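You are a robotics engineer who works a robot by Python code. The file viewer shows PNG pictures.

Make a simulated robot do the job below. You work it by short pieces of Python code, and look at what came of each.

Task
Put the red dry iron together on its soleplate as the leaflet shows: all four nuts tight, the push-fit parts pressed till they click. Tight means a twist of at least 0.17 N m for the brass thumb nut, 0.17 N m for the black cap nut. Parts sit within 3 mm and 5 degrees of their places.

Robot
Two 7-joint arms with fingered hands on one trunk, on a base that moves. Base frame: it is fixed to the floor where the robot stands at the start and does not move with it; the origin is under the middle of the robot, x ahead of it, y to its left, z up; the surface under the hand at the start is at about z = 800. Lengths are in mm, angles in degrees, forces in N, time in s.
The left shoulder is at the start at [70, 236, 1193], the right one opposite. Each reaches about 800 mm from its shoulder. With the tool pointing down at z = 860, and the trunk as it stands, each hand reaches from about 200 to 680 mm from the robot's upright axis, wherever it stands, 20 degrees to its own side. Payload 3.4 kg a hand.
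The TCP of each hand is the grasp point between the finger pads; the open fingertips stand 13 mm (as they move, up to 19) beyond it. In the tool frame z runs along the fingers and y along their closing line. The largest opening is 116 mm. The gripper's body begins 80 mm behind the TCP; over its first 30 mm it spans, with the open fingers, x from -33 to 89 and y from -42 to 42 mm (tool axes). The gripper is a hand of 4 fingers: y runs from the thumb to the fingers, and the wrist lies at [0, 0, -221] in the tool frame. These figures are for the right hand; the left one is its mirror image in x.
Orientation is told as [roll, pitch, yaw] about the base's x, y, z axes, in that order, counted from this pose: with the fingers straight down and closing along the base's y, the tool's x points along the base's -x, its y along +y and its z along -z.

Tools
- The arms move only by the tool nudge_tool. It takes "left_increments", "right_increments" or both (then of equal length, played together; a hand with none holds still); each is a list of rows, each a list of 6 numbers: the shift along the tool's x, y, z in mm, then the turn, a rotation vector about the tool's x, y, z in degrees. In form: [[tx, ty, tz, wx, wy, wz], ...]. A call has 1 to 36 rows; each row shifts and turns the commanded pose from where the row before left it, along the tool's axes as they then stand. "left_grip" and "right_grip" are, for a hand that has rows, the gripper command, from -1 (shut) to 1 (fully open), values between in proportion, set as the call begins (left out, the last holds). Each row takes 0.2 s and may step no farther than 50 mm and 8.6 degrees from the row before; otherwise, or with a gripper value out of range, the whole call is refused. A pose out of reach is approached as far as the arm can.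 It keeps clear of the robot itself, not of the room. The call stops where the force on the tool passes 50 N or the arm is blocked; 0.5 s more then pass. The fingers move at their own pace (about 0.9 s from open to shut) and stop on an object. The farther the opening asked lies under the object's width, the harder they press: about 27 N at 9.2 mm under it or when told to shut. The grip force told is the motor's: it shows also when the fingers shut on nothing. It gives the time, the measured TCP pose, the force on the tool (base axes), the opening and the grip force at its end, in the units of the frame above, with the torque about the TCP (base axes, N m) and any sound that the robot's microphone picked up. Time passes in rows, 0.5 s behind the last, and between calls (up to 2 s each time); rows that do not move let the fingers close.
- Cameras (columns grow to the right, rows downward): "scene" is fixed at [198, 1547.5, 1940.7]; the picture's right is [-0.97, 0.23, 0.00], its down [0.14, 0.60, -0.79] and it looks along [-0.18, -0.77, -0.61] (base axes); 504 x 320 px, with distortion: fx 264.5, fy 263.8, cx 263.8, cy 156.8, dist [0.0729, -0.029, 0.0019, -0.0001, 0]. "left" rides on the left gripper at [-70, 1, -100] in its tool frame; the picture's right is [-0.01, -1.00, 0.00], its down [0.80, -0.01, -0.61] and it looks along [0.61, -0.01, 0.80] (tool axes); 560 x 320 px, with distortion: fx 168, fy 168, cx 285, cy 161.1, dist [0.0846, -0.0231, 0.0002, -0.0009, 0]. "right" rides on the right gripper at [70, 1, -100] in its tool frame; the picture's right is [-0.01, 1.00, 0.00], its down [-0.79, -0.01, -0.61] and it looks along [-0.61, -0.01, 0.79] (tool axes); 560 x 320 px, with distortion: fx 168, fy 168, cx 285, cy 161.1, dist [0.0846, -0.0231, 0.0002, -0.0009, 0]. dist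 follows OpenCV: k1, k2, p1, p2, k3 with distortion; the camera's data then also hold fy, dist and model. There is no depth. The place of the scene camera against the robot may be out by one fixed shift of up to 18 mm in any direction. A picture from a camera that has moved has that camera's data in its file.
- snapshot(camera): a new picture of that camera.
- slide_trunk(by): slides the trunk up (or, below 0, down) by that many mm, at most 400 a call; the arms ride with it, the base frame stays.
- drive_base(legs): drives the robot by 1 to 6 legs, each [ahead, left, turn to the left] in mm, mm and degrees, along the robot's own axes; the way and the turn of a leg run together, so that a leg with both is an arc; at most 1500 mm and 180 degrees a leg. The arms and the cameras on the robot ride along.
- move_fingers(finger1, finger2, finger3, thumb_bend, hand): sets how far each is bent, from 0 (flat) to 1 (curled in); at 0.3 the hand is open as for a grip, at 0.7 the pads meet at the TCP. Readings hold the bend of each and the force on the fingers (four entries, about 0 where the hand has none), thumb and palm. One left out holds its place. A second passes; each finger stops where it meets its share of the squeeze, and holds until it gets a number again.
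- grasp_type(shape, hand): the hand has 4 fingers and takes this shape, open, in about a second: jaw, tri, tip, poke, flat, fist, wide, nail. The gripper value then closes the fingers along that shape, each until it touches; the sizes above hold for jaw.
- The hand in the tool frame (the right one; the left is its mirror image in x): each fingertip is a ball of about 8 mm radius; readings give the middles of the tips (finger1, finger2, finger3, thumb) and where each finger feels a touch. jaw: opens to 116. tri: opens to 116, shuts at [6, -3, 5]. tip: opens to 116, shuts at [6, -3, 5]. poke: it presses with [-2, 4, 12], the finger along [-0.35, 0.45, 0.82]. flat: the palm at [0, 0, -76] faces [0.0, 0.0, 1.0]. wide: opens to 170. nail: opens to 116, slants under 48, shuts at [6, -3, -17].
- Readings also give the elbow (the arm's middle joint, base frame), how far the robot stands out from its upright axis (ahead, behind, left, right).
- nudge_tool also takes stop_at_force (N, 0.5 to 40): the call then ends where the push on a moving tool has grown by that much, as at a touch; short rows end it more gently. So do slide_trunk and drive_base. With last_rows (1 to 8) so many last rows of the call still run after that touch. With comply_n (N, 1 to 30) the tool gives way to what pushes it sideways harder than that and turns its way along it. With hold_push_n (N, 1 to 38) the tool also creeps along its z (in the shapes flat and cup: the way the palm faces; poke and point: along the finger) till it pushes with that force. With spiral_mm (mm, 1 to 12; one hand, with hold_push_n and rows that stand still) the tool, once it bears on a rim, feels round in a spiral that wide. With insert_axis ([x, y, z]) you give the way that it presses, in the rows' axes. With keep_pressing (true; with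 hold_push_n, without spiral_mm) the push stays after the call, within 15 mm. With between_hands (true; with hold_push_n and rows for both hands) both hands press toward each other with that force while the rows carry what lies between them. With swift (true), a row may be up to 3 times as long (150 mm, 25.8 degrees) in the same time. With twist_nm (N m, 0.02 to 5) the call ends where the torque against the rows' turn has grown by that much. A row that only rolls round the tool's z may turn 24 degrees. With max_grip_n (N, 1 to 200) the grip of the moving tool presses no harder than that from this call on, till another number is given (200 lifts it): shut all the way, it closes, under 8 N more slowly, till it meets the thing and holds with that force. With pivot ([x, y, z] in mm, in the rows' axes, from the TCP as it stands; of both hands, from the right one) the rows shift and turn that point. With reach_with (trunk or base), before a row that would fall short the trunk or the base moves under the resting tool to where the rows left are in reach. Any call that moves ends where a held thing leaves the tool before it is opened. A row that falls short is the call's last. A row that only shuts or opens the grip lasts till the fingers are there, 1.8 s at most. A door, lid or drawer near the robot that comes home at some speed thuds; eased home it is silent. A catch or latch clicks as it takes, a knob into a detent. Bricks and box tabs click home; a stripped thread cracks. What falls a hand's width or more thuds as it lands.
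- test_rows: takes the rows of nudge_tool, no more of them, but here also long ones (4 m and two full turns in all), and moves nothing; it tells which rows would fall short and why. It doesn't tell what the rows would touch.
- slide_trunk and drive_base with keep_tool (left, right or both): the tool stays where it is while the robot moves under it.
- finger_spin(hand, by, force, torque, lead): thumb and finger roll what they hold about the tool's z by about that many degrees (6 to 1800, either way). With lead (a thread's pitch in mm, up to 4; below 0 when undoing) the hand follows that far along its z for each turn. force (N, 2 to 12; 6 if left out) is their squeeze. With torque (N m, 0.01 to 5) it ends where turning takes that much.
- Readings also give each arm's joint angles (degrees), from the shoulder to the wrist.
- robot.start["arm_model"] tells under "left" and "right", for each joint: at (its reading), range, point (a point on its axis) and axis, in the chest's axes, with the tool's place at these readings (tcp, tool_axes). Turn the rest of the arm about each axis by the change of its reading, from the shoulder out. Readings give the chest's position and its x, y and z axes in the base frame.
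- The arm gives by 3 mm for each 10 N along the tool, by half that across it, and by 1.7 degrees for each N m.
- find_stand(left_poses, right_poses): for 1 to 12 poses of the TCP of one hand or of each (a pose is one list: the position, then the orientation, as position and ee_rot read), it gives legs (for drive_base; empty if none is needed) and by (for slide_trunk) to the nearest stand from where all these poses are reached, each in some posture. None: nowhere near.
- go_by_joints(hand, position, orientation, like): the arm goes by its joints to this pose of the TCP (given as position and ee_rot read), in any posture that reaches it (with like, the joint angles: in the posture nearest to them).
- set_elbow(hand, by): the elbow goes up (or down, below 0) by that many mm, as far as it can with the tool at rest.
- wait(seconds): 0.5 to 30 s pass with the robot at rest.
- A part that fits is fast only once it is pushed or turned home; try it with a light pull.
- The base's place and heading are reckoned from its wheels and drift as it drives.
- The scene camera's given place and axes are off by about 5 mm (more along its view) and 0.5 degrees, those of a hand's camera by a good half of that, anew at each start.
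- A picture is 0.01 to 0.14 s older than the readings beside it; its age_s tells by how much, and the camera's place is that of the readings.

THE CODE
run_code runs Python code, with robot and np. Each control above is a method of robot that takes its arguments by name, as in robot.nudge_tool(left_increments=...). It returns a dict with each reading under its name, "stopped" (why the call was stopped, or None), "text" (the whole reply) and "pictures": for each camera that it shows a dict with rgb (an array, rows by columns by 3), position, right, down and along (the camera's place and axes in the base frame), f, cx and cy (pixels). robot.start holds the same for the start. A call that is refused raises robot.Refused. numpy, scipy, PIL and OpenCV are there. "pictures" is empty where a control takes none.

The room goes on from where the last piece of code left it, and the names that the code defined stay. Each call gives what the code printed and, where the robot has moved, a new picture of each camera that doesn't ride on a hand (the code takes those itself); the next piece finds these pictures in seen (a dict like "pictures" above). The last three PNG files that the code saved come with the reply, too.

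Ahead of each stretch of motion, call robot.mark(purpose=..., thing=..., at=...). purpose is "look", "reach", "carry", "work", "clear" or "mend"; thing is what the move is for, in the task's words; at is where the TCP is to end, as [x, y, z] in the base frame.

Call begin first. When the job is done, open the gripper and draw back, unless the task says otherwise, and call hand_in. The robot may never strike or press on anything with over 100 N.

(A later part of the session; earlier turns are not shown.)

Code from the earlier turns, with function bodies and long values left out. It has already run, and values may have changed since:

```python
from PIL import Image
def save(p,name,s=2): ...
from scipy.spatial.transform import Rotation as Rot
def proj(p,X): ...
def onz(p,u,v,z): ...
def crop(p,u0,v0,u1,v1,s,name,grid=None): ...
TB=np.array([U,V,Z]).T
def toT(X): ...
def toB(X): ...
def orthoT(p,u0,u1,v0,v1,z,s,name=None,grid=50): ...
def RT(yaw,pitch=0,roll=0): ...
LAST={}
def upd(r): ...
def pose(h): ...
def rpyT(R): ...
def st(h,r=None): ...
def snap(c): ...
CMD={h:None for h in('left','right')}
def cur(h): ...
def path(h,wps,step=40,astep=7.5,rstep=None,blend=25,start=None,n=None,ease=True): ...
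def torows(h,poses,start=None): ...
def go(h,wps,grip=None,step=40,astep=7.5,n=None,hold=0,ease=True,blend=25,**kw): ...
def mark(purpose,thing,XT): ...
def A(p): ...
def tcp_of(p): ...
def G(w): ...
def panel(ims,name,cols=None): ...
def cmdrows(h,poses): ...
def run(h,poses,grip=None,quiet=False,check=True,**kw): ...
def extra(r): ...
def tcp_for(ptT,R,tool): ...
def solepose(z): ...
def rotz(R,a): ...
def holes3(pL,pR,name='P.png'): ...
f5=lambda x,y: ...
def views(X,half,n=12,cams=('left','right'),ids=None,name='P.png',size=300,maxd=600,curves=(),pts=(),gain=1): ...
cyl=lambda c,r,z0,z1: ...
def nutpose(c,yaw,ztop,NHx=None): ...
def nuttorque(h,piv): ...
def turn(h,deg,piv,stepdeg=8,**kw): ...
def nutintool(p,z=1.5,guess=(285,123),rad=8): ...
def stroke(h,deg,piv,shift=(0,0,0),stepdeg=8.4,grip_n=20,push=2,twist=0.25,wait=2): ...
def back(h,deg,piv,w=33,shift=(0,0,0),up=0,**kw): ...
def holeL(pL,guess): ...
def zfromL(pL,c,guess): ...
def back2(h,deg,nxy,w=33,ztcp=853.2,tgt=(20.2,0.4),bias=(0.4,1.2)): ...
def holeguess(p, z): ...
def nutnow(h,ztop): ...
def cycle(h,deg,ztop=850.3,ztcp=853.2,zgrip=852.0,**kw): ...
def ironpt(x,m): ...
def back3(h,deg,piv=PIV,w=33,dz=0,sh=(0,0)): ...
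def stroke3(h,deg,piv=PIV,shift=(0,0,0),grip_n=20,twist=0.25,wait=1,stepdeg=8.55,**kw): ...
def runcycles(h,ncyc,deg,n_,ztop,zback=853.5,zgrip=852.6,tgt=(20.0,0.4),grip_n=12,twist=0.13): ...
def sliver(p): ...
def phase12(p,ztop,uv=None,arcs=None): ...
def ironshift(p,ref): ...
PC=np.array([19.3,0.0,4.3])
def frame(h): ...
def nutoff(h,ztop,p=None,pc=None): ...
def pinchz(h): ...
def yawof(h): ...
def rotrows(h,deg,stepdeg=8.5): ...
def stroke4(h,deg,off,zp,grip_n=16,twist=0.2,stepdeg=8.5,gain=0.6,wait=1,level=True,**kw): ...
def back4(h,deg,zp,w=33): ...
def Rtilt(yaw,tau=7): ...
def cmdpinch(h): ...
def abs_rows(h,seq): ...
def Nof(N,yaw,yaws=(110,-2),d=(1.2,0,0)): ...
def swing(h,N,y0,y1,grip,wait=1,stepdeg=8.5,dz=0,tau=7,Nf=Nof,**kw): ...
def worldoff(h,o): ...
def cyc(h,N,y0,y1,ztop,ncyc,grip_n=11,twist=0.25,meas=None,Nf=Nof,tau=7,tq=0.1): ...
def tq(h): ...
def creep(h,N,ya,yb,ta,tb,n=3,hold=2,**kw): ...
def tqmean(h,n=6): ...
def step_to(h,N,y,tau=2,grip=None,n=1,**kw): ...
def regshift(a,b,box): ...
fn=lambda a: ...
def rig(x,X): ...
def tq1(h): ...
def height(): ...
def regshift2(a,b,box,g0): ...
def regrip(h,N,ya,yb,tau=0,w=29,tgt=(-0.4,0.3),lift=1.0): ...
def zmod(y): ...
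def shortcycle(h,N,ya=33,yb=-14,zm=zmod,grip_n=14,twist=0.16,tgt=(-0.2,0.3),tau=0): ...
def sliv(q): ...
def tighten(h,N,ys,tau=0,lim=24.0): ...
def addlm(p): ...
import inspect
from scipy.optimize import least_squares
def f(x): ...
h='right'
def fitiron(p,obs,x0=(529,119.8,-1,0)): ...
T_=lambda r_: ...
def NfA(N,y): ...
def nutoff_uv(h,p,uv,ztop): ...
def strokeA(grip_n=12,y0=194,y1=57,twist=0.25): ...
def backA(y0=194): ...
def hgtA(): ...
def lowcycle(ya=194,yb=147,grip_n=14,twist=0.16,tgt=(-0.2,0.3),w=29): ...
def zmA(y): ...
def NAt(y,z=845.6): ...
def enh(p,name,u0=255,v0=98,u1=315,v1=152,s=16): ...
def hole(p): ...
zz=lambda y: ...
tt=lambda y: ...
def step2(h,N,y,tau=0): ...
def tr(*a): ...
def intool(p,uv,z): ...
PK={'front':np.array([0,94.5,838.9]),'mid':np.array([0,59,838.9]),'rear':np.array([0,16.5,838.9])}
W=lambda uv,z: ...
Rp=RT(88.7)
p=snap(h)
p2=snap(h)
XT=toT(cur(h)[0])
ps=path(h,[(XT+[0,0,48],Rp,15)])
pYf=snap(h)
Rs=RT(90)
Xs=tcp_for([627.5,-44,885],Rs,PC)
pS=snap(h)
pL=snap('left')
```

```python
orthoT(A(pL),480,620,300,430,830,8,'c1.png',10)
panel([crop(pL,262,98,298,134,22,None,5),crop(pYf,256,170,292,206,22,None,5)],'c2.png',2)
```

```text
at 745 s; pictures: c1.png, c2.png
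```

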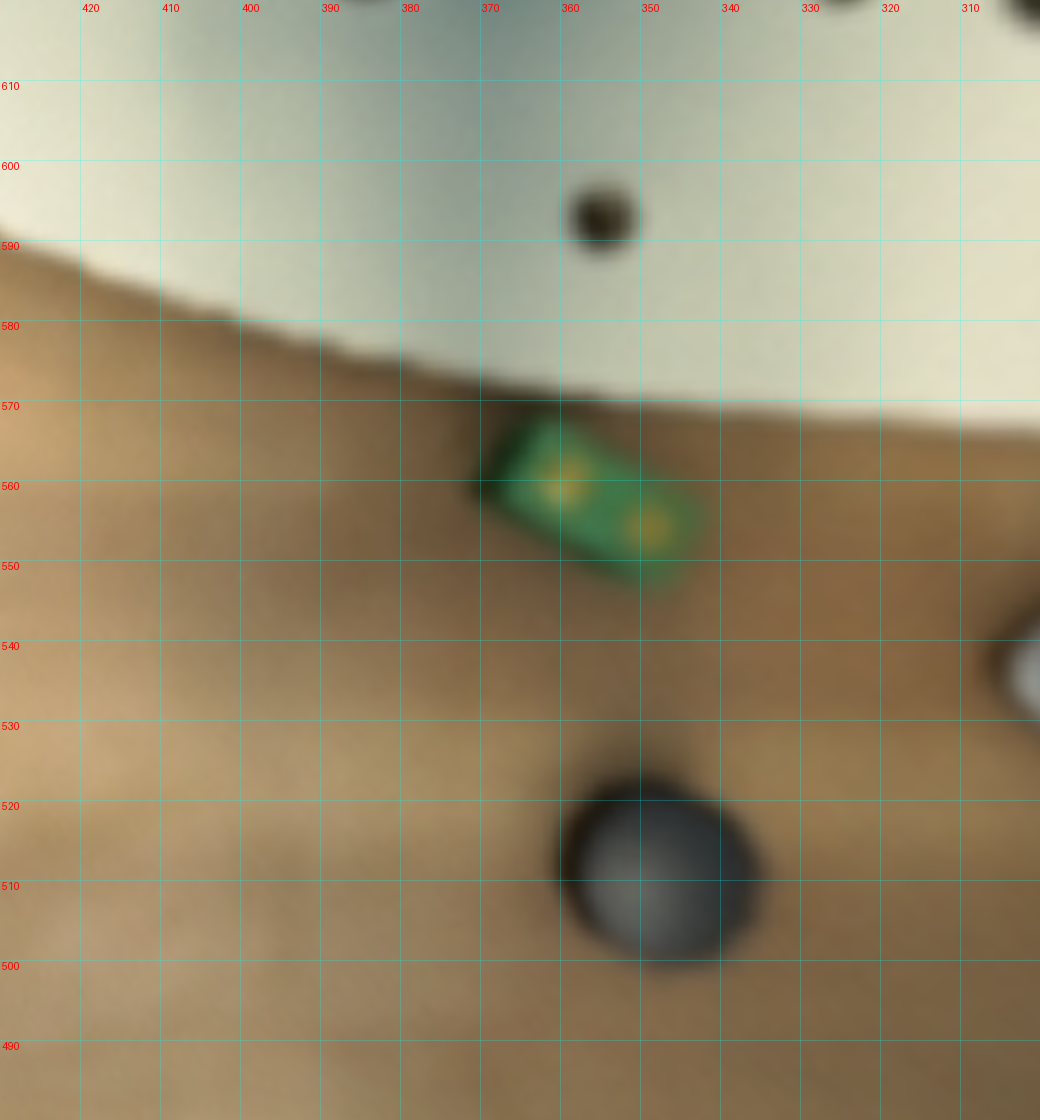

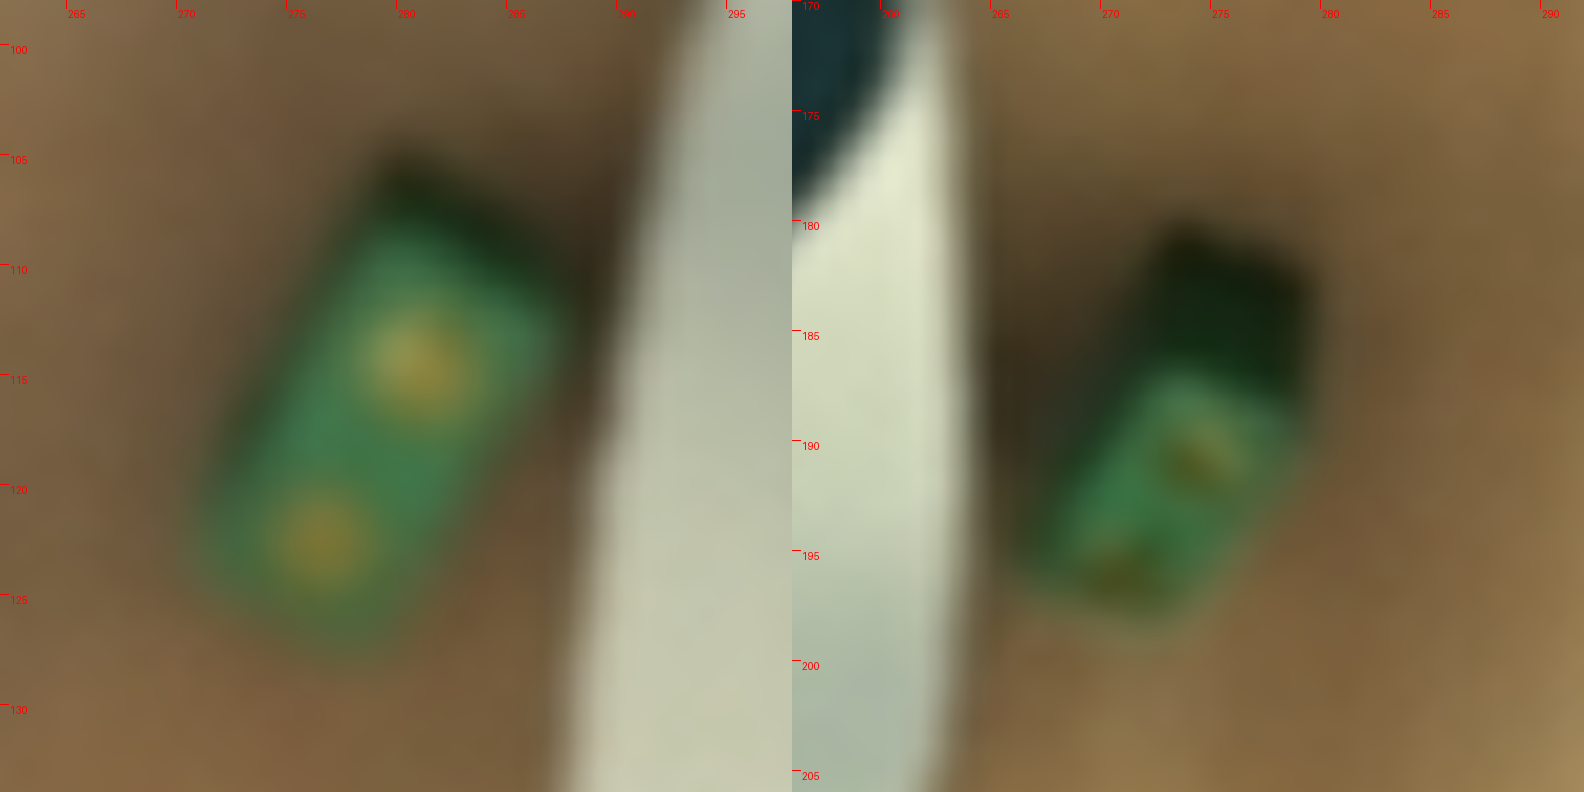

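```python
qL,qR=A(pL),A(pYf)
g1=tr((qL,281.2,114.5),(qR,271,196.2)); g2=tr((qL,276.7,122.4),(qR,274.7,190.8)); print(g1,g2)
print('corner',tr((qL,279.5,107.8),(qR,273.3,199)), tr((qL,278.5,128.8),(qR,273,186.5)),tr((qL,288,112.5),(qR,266.5,196.3)),tr((qL,270,124),(qR,279.8,189.5)))
print('cap',tr((qL,243.2,123.3),(qR,305.3,185.5)))
PCL=np.array([-19.3,0,4.3])
def RtL(yaw,tau): return RT(yaw)@Rot.from_euler('y',tau,degrees=True).as_matrix()
Rg=RtL(164,27); Xg=tcp_for([557,354.7,825.5],Rg,PCL); print(Xg,'spare',toT(toB(Xg)+Rg@[19,0,5]),'cam',toT(toB(Xg)+Rg@[-70,0,-100]))
print([(j['range']) for j in robot.start['arm_model']['left']['joints']] if 'joints' in robot.start['arm_model']['left'] else robot.start['arm_model']['left'])
ps=path('left',[(Xg+[0,0,45],Rg),(Xg,Rg)]); print(robot.test_rows(left_increments=cmdrows('left',ps))['text'][:600])
```

```text
(array([559.3, 359.5, 829.6]), ([array([-0.4, -0.1]), array([-0.4, -0. ])],)) (array([553.2, 348.6, 828.8]), ([array([-0.6, -0.1]), array([-0.5, -0. ])],))
corner (array([556.9, 367.4, 828.4]), ([array([-0.8, -0.1]), array([-0.6, -0. ])],)) (array([555.2, 339.6, 828.7]), ([array([-0.7, -0.1]), array([-0.6, -0. ])],)) (array([567.2, 361.5, 827.9]), ([array([-0.9, -0.1]), array([-0.8, -0. ])],)) (array([545. , 346.2, 828.7]), ([array([-0.2, -0. ]), array([-0.2, -0. ])],))
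cap (array([508. , 344.1, 823. ]), ([array([-1.1, -0. ]), array([-0.9, -0.2])],))
[571.7 350.5 838.1] spare [590.1 345.2 842.3] cam [468.1 380.2 895.4]
{'at': [89.46, 51.17, -63.86, 100.99, -85.2, 115.22, -39.18], 'range': [[-66.0, 170.0], [-23.0, 147.0], [-147.0, 147.0], [2.0, 144.0], [-164.0, 164.0], [-115.0, 115.0], [-172.0, 172.0]], 'point': [[66.5, 168.6, 0.4], [66.5, 235.5, 0.4], [117.9, 299.4, 0.1], [258.1, 432.4, 11.9], [334.9, 383.1, 55.8], [452.5, 238.4, 144.2], [452.7, 238.4, 89.2]], 'axis': [[0.0, -1.0, -0.0005], [0.0065, -0.0005, 1.0], [-0.627, -0.779, 0.0037], [0.3373, -0.2758, -0.9001], [-0.5697, 0.7013, -0.4284], [0.775, 0.632, 0.0038], [-0.0047, -0.0004, 1.0]], 'slides': [False, False, False, False, False, False, False], 'tcp': [453.5, 238.4, -77.2], 'tool_axes': [[-1.0, -0.0002, -0.0047], [-0.0002, 1.0, 0.0004], [0.0047, 0.0004, -1.0]]}
left hand would fall short: row 6, 7, 8, 9, 10, 11 (row 6: joint 4 at its end (1 is at the shoulder); short by 2.0 mm and 4.0 degrees; another posture of the arm reaches the last pose; with reach_with the robot looks for a place from which the rows are in reach)
left fingertips at the last pose, as now bent (base frame): [[610.0, 89.0, 823.0], [637.0, 69.0, 841.0], [711.0, 168.0, 842.0], [684.0, 188.0, 823.0]]
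at 745 s; pictures: scene
```

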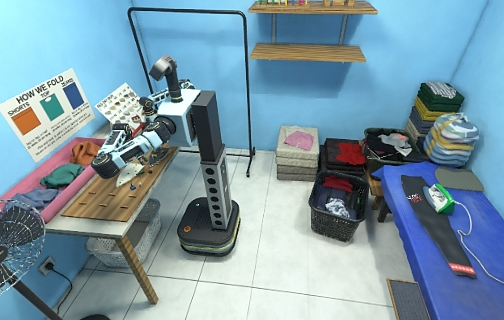

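```python
mark('reach','green terminal block',toT(cur('left')[0]))
r=upd(robot.slide_trunk(by=80,keep_tool='both')); CMD['left']=None; CMD['right']=None; print(r['stopped']); extra(r)
r=upd(robot.grasp_type(shape='tip',hand='left')); st('left'); st('right')
Rg=RtL(163,27); Xg=tcp_for([556.2,354,823.8],Rg,PCL)
ps=path('left',[(Xg+[0,0,40],Rg),(Xg,Rg)]); print(robot.test_rows(left_increments=cmdrows('left',ps))['text'][:300])
```

```text
None
left t 747.8 T [563.2 372.8 929.2] rpyT [-0.2 -0.2 89.8] F [ 0.5 -0.2 -0.1] Tq [-0.0, 0.03, 0.02] w 115.1 ff 0.2 [0.0, 0.1, 0.1, 0.1, 0.0, 0.1] q [63.0, 57.0, -88.0, 132.0, -115.0, 85.0, 77.0] stopped None
right t 747.8 T [628.9 -24.8 888.5] rpyT [ 0.1 -0.1 89.8] F [0.3 0.3 0.2] Tq [0.01, -0.02, 0.0] w 28.3 ff 0.0 [0.1, 0.0, 0.0, 0.0, 0.0, 0.0] q [58.0, 62.0, -84.0, 116.0, -113.0, 77.0, 56.0] stopped None
left hand would fall short: row 12 (row 12: joint 5, 7 at its end (1 is at the shoulder); short by 28.0 mm and 1.0 degrees; another posture of the arm reaches the last pose; with reach_with the robot looks for a place from which the rows are in reach)
left fingertips at the last pose, as now bent (b
at 748 s; pictures: scene
```

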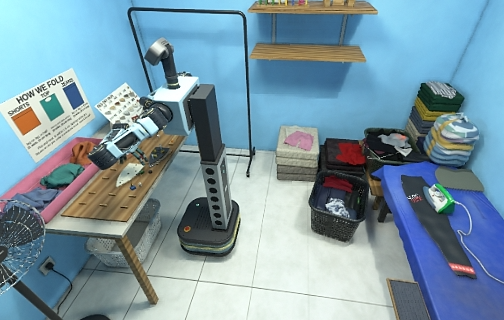

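```python
Rg=RtL(-17,24); Xg=tcp_for([556.2,354,823.8],Rg,PCL); print(Xg)
ps=path('left',[(Xg+[0,0,40],Rg),(Xg,Rg)]); print(len(ps),robot.test_rows(left_increments=cmdrows('left',ps))['text'][:300])
Rq=RtL(89,24); Xq=tcp_for([530,133,847],Rq,PCL)
rows=torows('left',[(toB(Xg+[0,0,40]),Rg),(toB(Xg),Rg),(toB(Xg+[0,0,80]),Rg),(toB(Xq+[0,0,60]),Rq),(toB(Xq),Rq)]); print(robot.test_rows(left_increments=rows)['text'][:300])
```

```text
[541.  358.6 835.6]
17 every row is in reach
left fingertips at the last pose, as now bent (base frame): [[684.0, 191.0, 822.0], [657.0, 212.0, 838.0], [577.0, 107.0, 839.0], [604.0, 86.0, 822.0]]
every row is in reach
left fingertips at the last pose, as now bent (base frame): [[481.0, -36.0, 845.0], [469.0, -68.0, 862.0], [592.0, -117.0, 862.0], [604.0, -85.0, 846.0]]
at 748 s; pictures: scene
```

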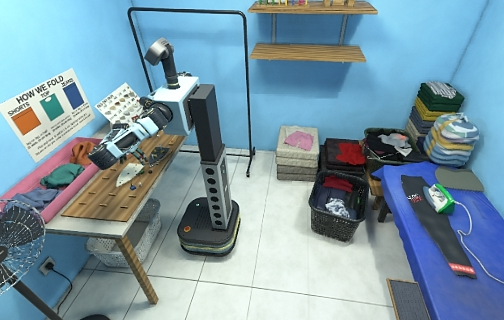

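```python
h='left'
mark('reach','green terminal block',Xg)
r=go(h,[(Xg+[0,0,28],Rg)],grip=G(31),max_grip_n=10)
p=snap(h); save(p,'pL.png',3); crop(p,235,70,335,150,14,'c1.png',5); print(LAST[h+'_fingertips'])
```

```text
left t 751.5 T [540.7 360.4 864.9] rpyT [  0.   23.8 -16.9] F [ 0.2 -0.6 -0.1] Tq [0.02, -0.0, -0.03] w 29.7 ff 0.0 [0.0, 0.0, 0.0, 0.0, 0.0, 0.0] q [64.0, 40.0, -98.0, 107.0, -98.0, 88.0, -38.0] stopped None
[[-19.6, 22.9, 4.8], [18.8, 23.3, 4.7], [18.9, -24.2, 5.4], [-18.9, -24.1, 5.2]]
at 751 s; pictures: scene, pL.png, c1.png
```

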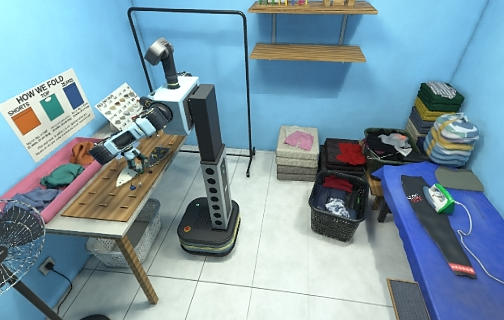

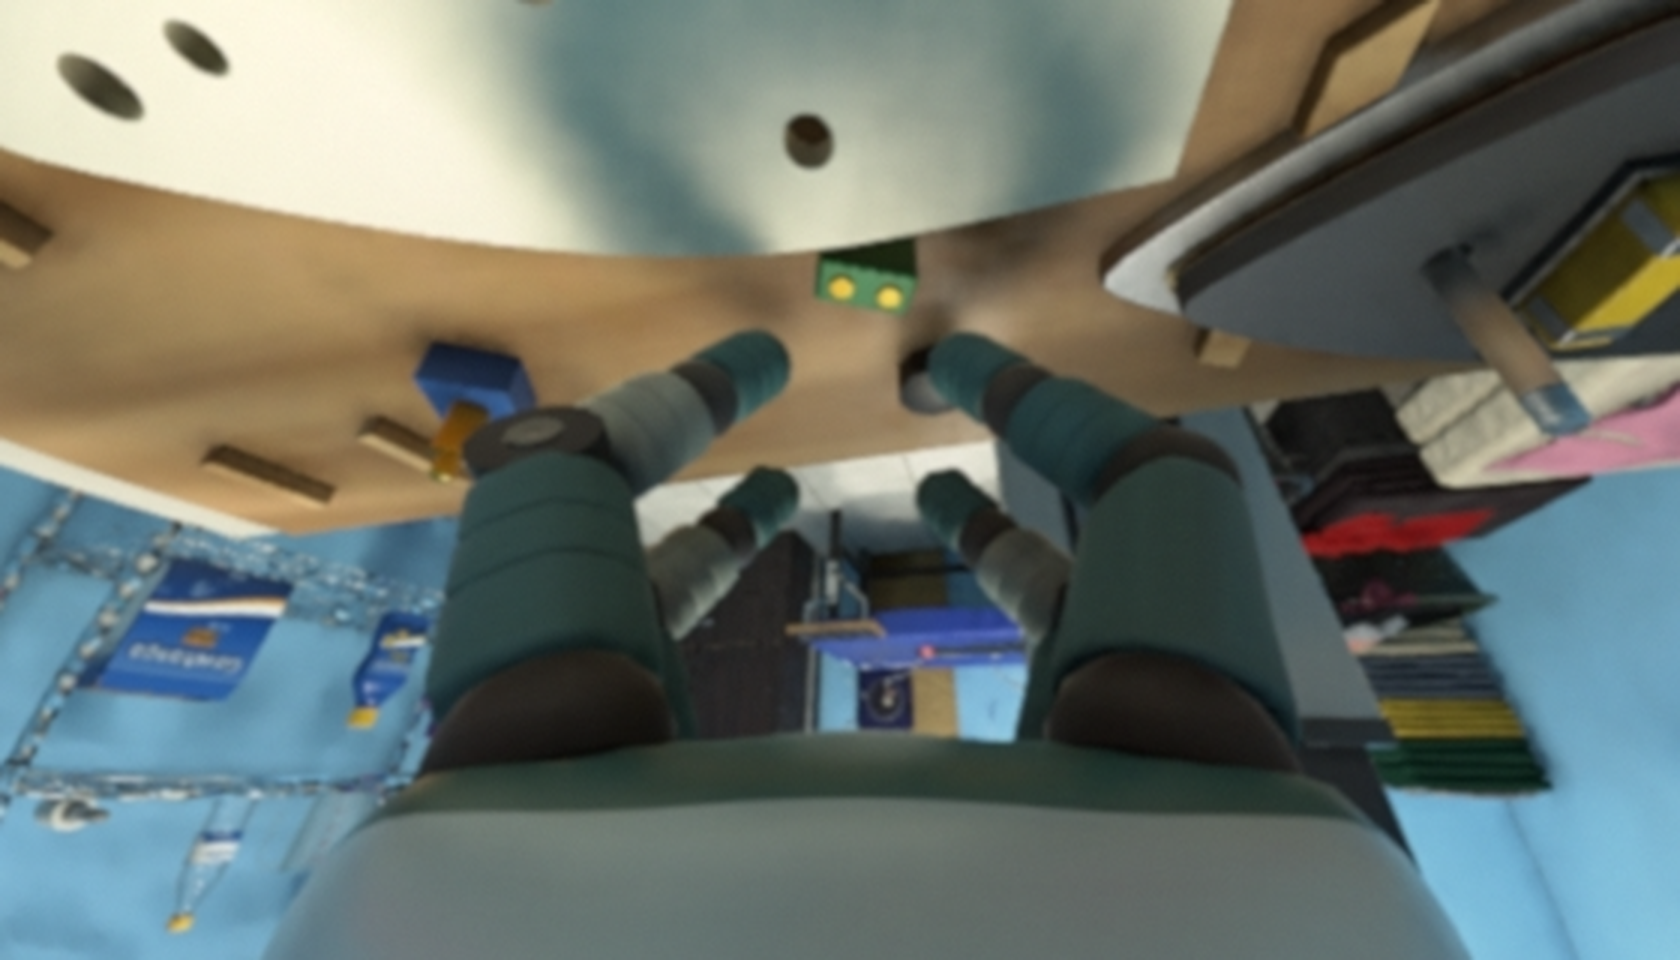

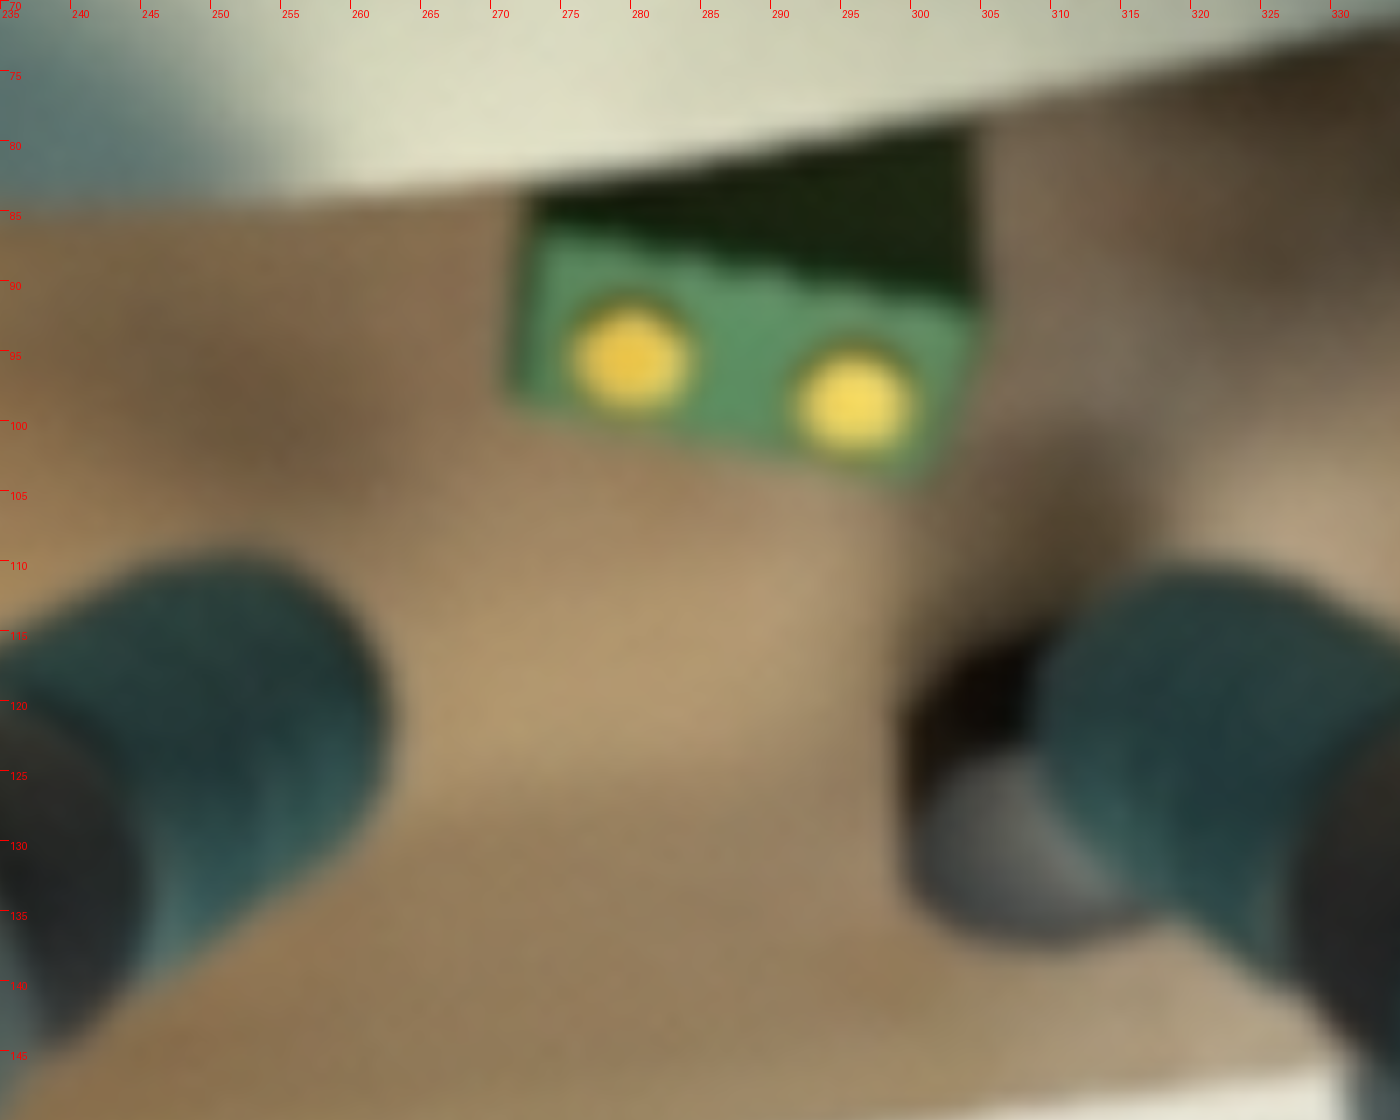

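```python
q=A(p); t,R=tcp_of(p); W=lambda uv,z: toT(onz(q,*uv,z))
for tp in LAST[h+'_fingertips']: print(proj(q,t+R@np.array(tp)))
print(tr((q,280,95.7),(qL,281.2,114.5)),tr((q,296,98.8),(qL,276.7,122.4)))
c=np.array([W(uv,828.3) for uv in ((273.3,86.2),(305.6,91.6),(300.8,104.8),(271.8,99.3))]); gc=c.mean(0)
print(c,gc,np.linalg.norm(c[0]-c[1]),np.linalg.norm(c[1]-c[2]),np.degrees(np.arctan2(*(c[0]+c[3]-c[1]-c[2])[[1,0]])))
print('edge',[W(uv,830.3) for uv in ((240,85.2),(255,84.5),(271,83),(288,80.8))])
print('pinch now',toT(t+R@PCL))
```

```text
[252.7 119. ]
[257.4 163.9]
[315.7 164. ]
[322.5 120.5]
(array([559.7, 359.7, 830.8]), ([array([-0.3, -0.2]), array([-0.1,  0.1])],)) (array([553.9, 349.3, 830.8]), ([array([-0.3, -0.1]), array([-0.1,  0.1])],))
[[566.3 362.3 828.3]
 [555.8 341.6 828.3]
 [545.  347.3 828.3]
 [556.1 367.1 828.3]] [555.8 354.6 828.3] 23.14179662222443 12.204028447676164 61.9819928803009
edge [array([574.3, 383. , 830.3]), array([572.2, 373. , 830.3]), array([570.4, 362.3, 830.3]), array([568.8, 351. , 830.3])]
pinch now [556.1 355.3 851.6]
at 751 s; pictures: none, as the robot has not moved
```

```python
XT=toT(cur(h)[0]); d=np.array([555.6,354.5,824.3])-toT(t+R@PCL); print(d)
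r=go(h,[(XT+[d[0],d[1],-12],Rg),(XT+d,Rg)],n=6,stop_at_force=3)
p=snap(h); crop(p,235,85,335,160,12,'c1.png',5); print(toT(pose(h)[0]+pose(h)[1]@PCL),LAST[h+'_touch'])
```

```text
[ -0.5  -0.8 -27.3]
left t 753.2 T [540.3 357.8 836.5] rpyT [  0.   23.9 -16.9] F [0.1 0.6 0.3] Tq [0.01, -0.02, 0.0] w 29.7 ff 0.0 [0.0, 0.0, 0.0, 0.0, 0.1, 0.0] q [62.0, 38.0, -99.0, 103.0, -100.0, 85.0, -39.0] stopped None
[555.5 353.1 824.7] [[-17.6, 47.2, 5.7], [18.8, 50.0, 3.7], [19.8, -51.0, 0.2], [-18.6, -48.7, 3.9]]
at 753 s; pictures: scene, c1.png
```

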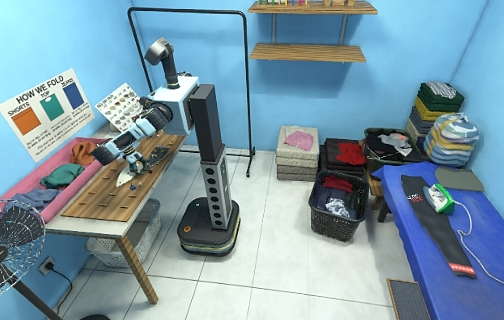

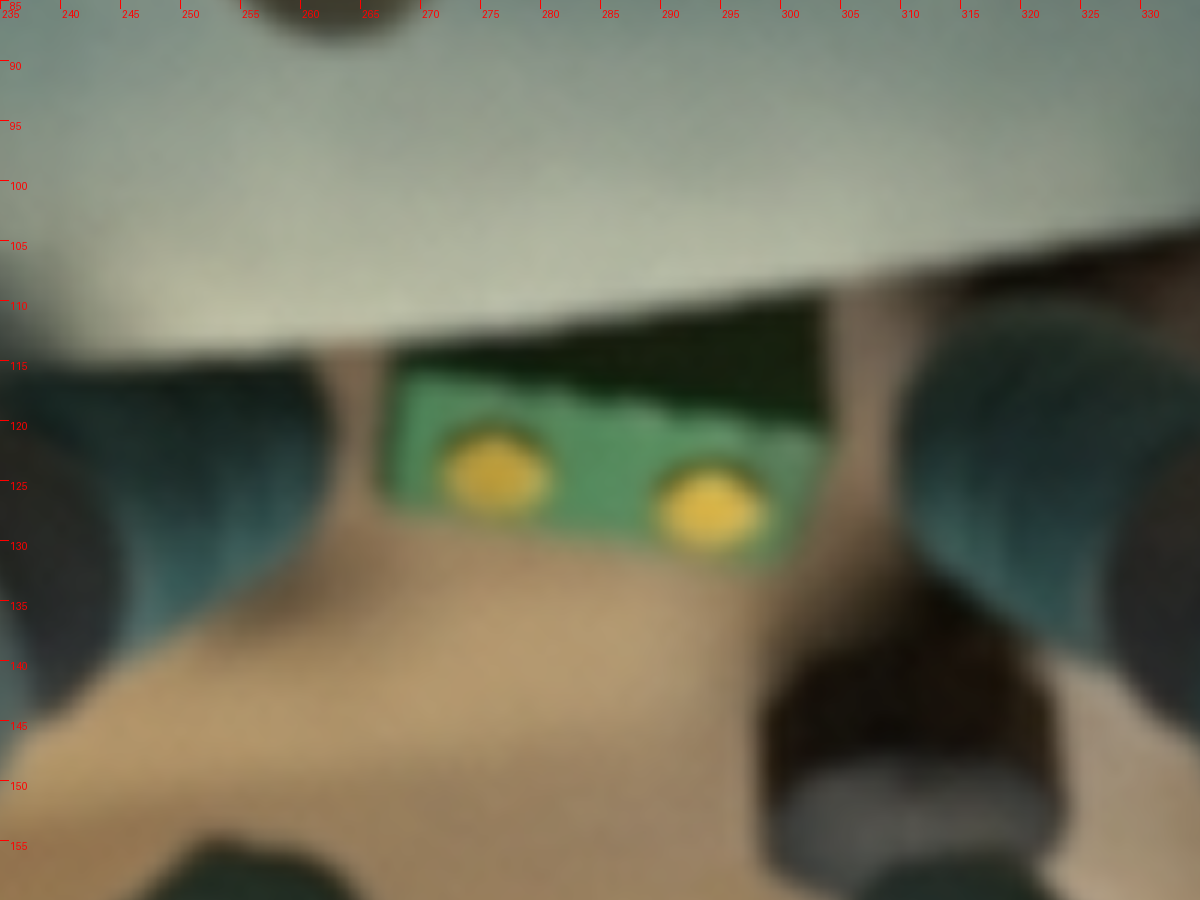

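```python
c=cur(h)
r=run(h,[c]*3,grip=G(13),max_grip_n=10)
p0=snap(h)
mark('carry','green terminal block',toT(c[0])+[0,0,35])
r=go(h,[(toT(c[0])+[-1,0,35],c[1],10)])
p=snap(h); panel([crop(x_,245,95,325,150,11,None,5) for x_ in (p0,p)],'c1.png',2); print(LAST[h+'_fingertips'],LAST[h+'_touch'])
```

```text
left t 754.5 T [540.1 357.8 836.4] rpyT [  0.   23.9 -16.9] F [ 0.7  0.8 -0.2] Tq [-0.0, 0.01, -0.01] w 16.8 ff 10.1 [10.4, 0.0, 0.0, 0.0, 10.3, 0.0] q [62.0, 38.0, -99.0, 103.0, -100.0, 85.0, -39.0] stopped None
left t 756.0 T [538.6 359.1 871.7] rpyT [  0.   23.8 -16.9] F [-0.5 -0.3 -0.2] Tq [0.01, 0.01, -0.03] w 16.4 ff 9.6 [10.3, 0.0, 0.0, 0.0, 10.3, 0.0] q [64.0, 40.0, -97.0, 108.0, -97.0, 89.0, -37.0] stopped None
[[-19.6, 17.8, 5.0], [19.2, 6.3, -0.5], [19.6, -7.8, 0.9], [-19.4, -17.2, 4.8]] [[-18.5, 12.6, 5.1], None, None, [-20.0, -11.0, 3.7]]
at 756 s; pictures: scene, c1.png
```

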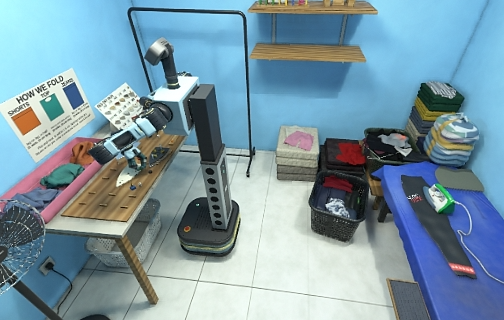

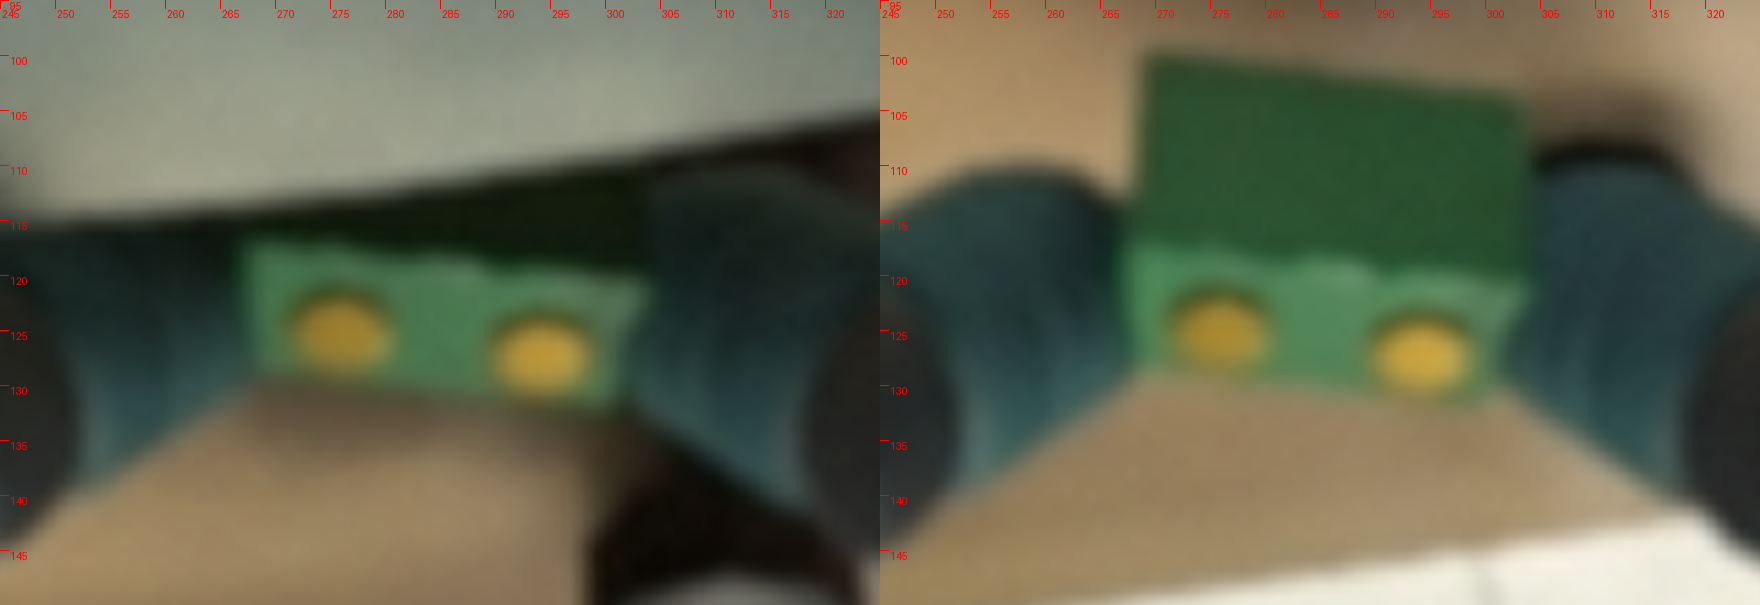

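```python
def fitbody(ps_obs,x0,prior=None,free=None):
    # ps_obs: list of (picture, model point or fn(size), uv); body pose in TOOL frame of first picture's hand; x = T-frame pos(3), rpy(3), sizes
    def f(x):
        Rb=Rot.from_euler('xyz',x[3:6],degrees=True).as_matrix(); res=[]
        for q_,m,uv in ps_obs:
            mm=m(x[6:]) if callable(m) else np.array(m)
            res+=list((proj(q_,toB(x[:3]+Rb@mm))-uv)/0.4)
        if prior: res+=[(x[i]-v)/s_ for i,v,s_ in prior]
        return np.array(res)
    s=least_squares(f,x0); print('fit',np.round(s.x,1),'res',np.round(s.fun*0.4,1)); return s.x
q=A(p); t,R=tcp_of(p); t0,R0=tcp_of(p0); lift=(t-t0)[2]
# body x = long axis (toward +v end), y = left of it; camera is on the -y side (+u)
cn=lambda a,b,c_:(lambda s_:np.array([a*s_[0]/2,b*s_[1]/2,c_*s_[2]]))
obs=[(q,cn(1,-1,1),(266.7,117.0)),(q,cn(-1,-1,1),(304.0,120.8)),(q,cn(1,-1,0),(269,99.2)),(q,cn(-1,-1,0),(303.7,103.9)),(q,cn(-1,1,1),(300.6,132.4)),(q,cn(1,1,1),(267.3,128.8))]
x=fitbody(obs,np.r_[555,355,812+lift,0,0,63,23.5,12,16.5],prior=[(2,812+lift,0.7),(3,0,2),(4,0,2),(6,23.6,0.4),(7,12,0.4)])
Rb=TB@Rot.from_euler('xyz',x[3:6],degrees=True).as_matrix() if False else None
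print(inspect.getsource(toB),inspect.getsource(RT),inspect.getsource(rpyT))
```

```text
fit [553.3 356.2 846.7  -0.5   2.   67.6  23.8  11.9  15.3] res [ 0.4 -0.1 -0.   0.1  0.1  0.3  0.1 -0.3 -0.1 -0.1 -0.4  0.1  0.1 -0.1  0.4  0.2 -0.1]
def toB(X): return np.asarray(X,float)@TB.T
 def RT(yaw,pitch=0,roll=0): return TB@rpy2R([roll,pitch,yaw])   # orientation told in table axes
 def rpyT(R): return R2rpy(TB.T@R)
at 756 s; pictures: none, as the robot has not moved
```

```python
def hold_in_tool(p,x,level=True):
    t,R=tcp_of(p); Rb=TB@Rot.from_euler('xyz',[0,0,x[5]] if level else x[3:6],degrees=True).as_matrix(); return R.T@(toB(x[:3])-t),R.T@Rb
def hand_for(H,XT,yaw):
    Rb=TB@Rot.from_euler('z',yaw,degrees=True).as_matrix(); R=Rb@H[1].T; return toT(toB(XT)-R@H[0]),R
HG=hold_in_tool(p,x)
IR=np.array([529.0,116.8,-1.3]); c=ironpt(IR,PK['rear'])
Xa,Ra=hand_for(HG,[c[0],c[1],892],178.7); Xb,_=hand_for(HG,[c[0],c[1],862],178.7); print(Xa,rpyT(Ra))
Xm,Rm=hand_for(HG,[562,290,897],110)
mark('carry','green terminal block',Xb)
r=go(h,[(toT(cur(h)[0])+[3,-5,40],cur(h)[1]),(Xm,Rm),(Xa+[0,8,3],Ra),(Xb,Ra,12)],blend=15)
p=snap(h); save(p,'pL.png',3); crop(p,235,70,335,150,14,'c1.png',5)
```

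```text
[531.3 118.9 916.2] [ 18.9  41.4 141.9]
left t 760.7 T [530.1 117.8 885.5] rpyT [ 28.7  64.5 112.4] F [-0.8 -0.2  0.6] Tq [-0.0, 0.04, 0.01] w 16.4 ff 9.9 [10.2, 0.0, 0.0, 0.0, 10.2, 0.0] q [52.0, 20.0, -92.0, 113.0, -132.0, 67.0, 98.0] stopped None
at 761 s; pictures: scene, pL.png, c1.png
```

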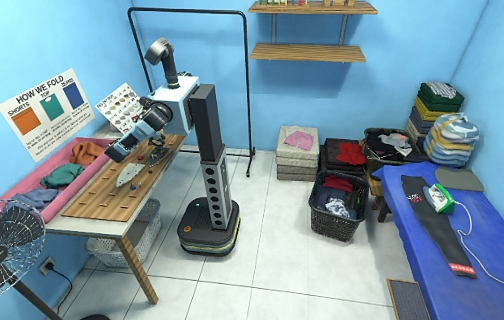

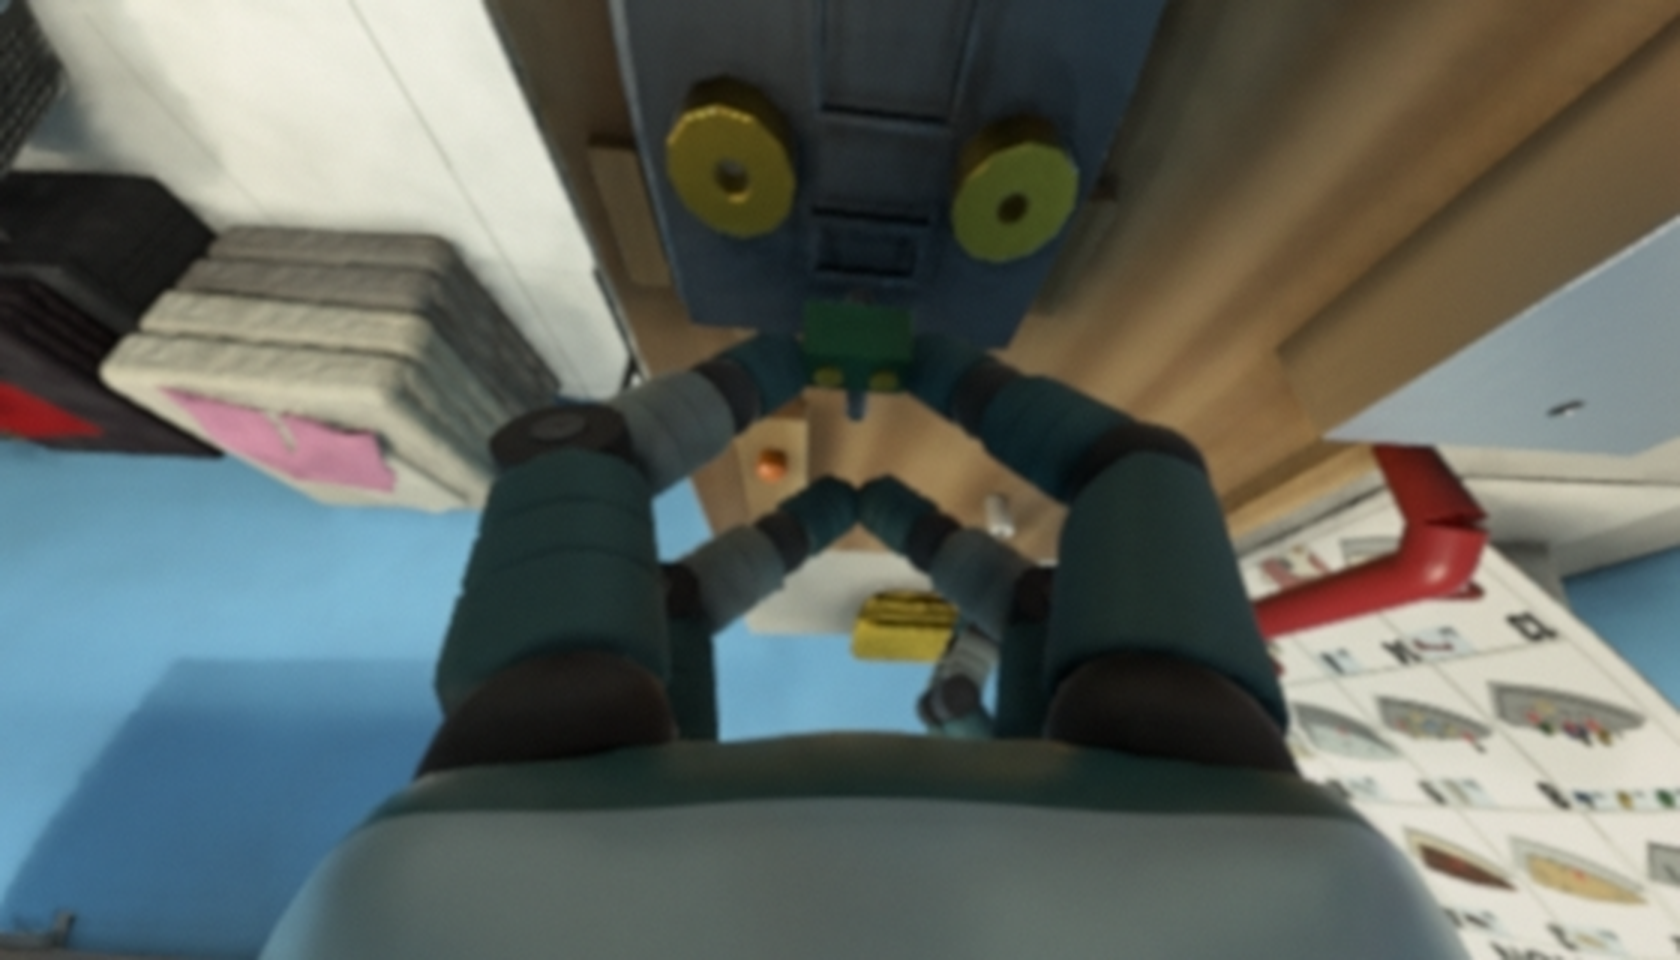

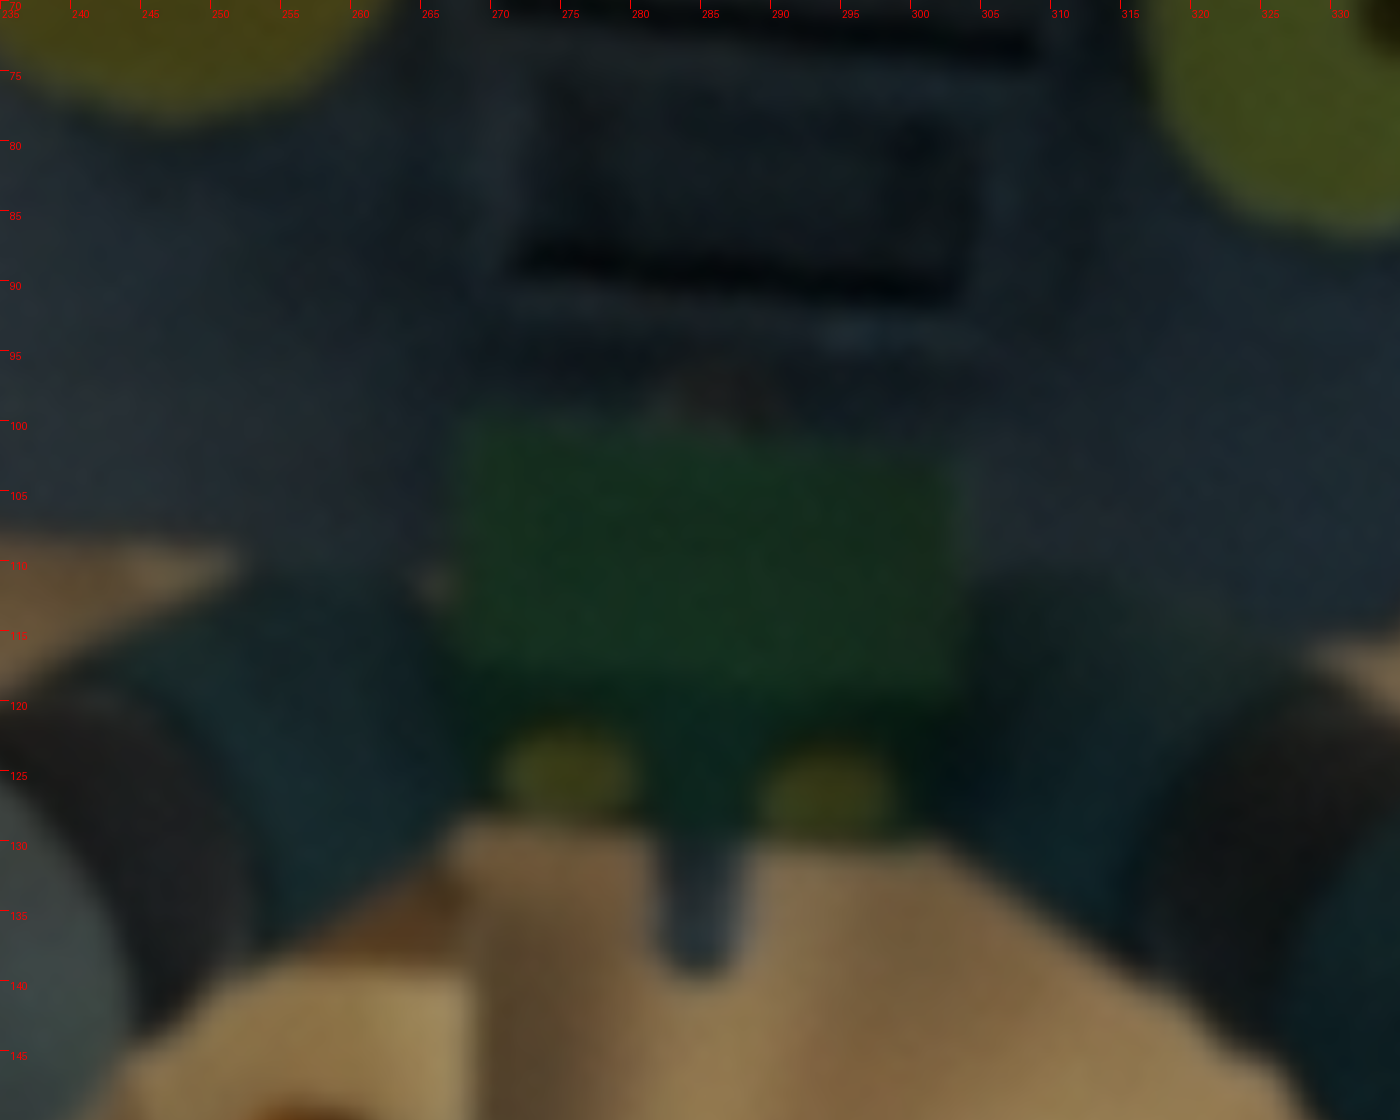

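```python
R0=np.diag([-1.,1,-1])
def rpy2R(e,_R0=np.diag([-1.,1,-1])): return Rot.from_euler('xyz',e,degrees=True).as_matrix()@_R0
def R2rpy(R,_R0=np.diag([-1.,1,-1])): return Rot.from_matrix(R@_R0).as_euler('xyz',degrees=True)
st('left'); print(rpyT(tcp_of(p)[1]), rpyT(cur('right')[1]))
def gain(im,g=3.0,gam=1.0): return Image.fromarray(np.clip((np.array(im).astype(float)/255*g)**gam*255,0,255).astype(np.uint8))
gain(crop(p,255,60,325,135,16,None,5),4).save('c1.png')
```

```text
left t 760.7 T [530.1 117.8 885.5] rpyT [ 0.  23.8 94. ] F [-0.8 -0.2  0.6] Tq [-0.0, 0.04, 0.01] w 16.4 ff 9.9 [10.2, 0.0, 0.0, 0.0, 10.2, 0.0] q [52.0, 20.0, -92.0, 113.0, -132.0, 67.0, 98.0] stopped None
[ 0.  23.7 94.4] [ 0.1 -0.1 89.8]
at 761 s; pictures: c1.png
```

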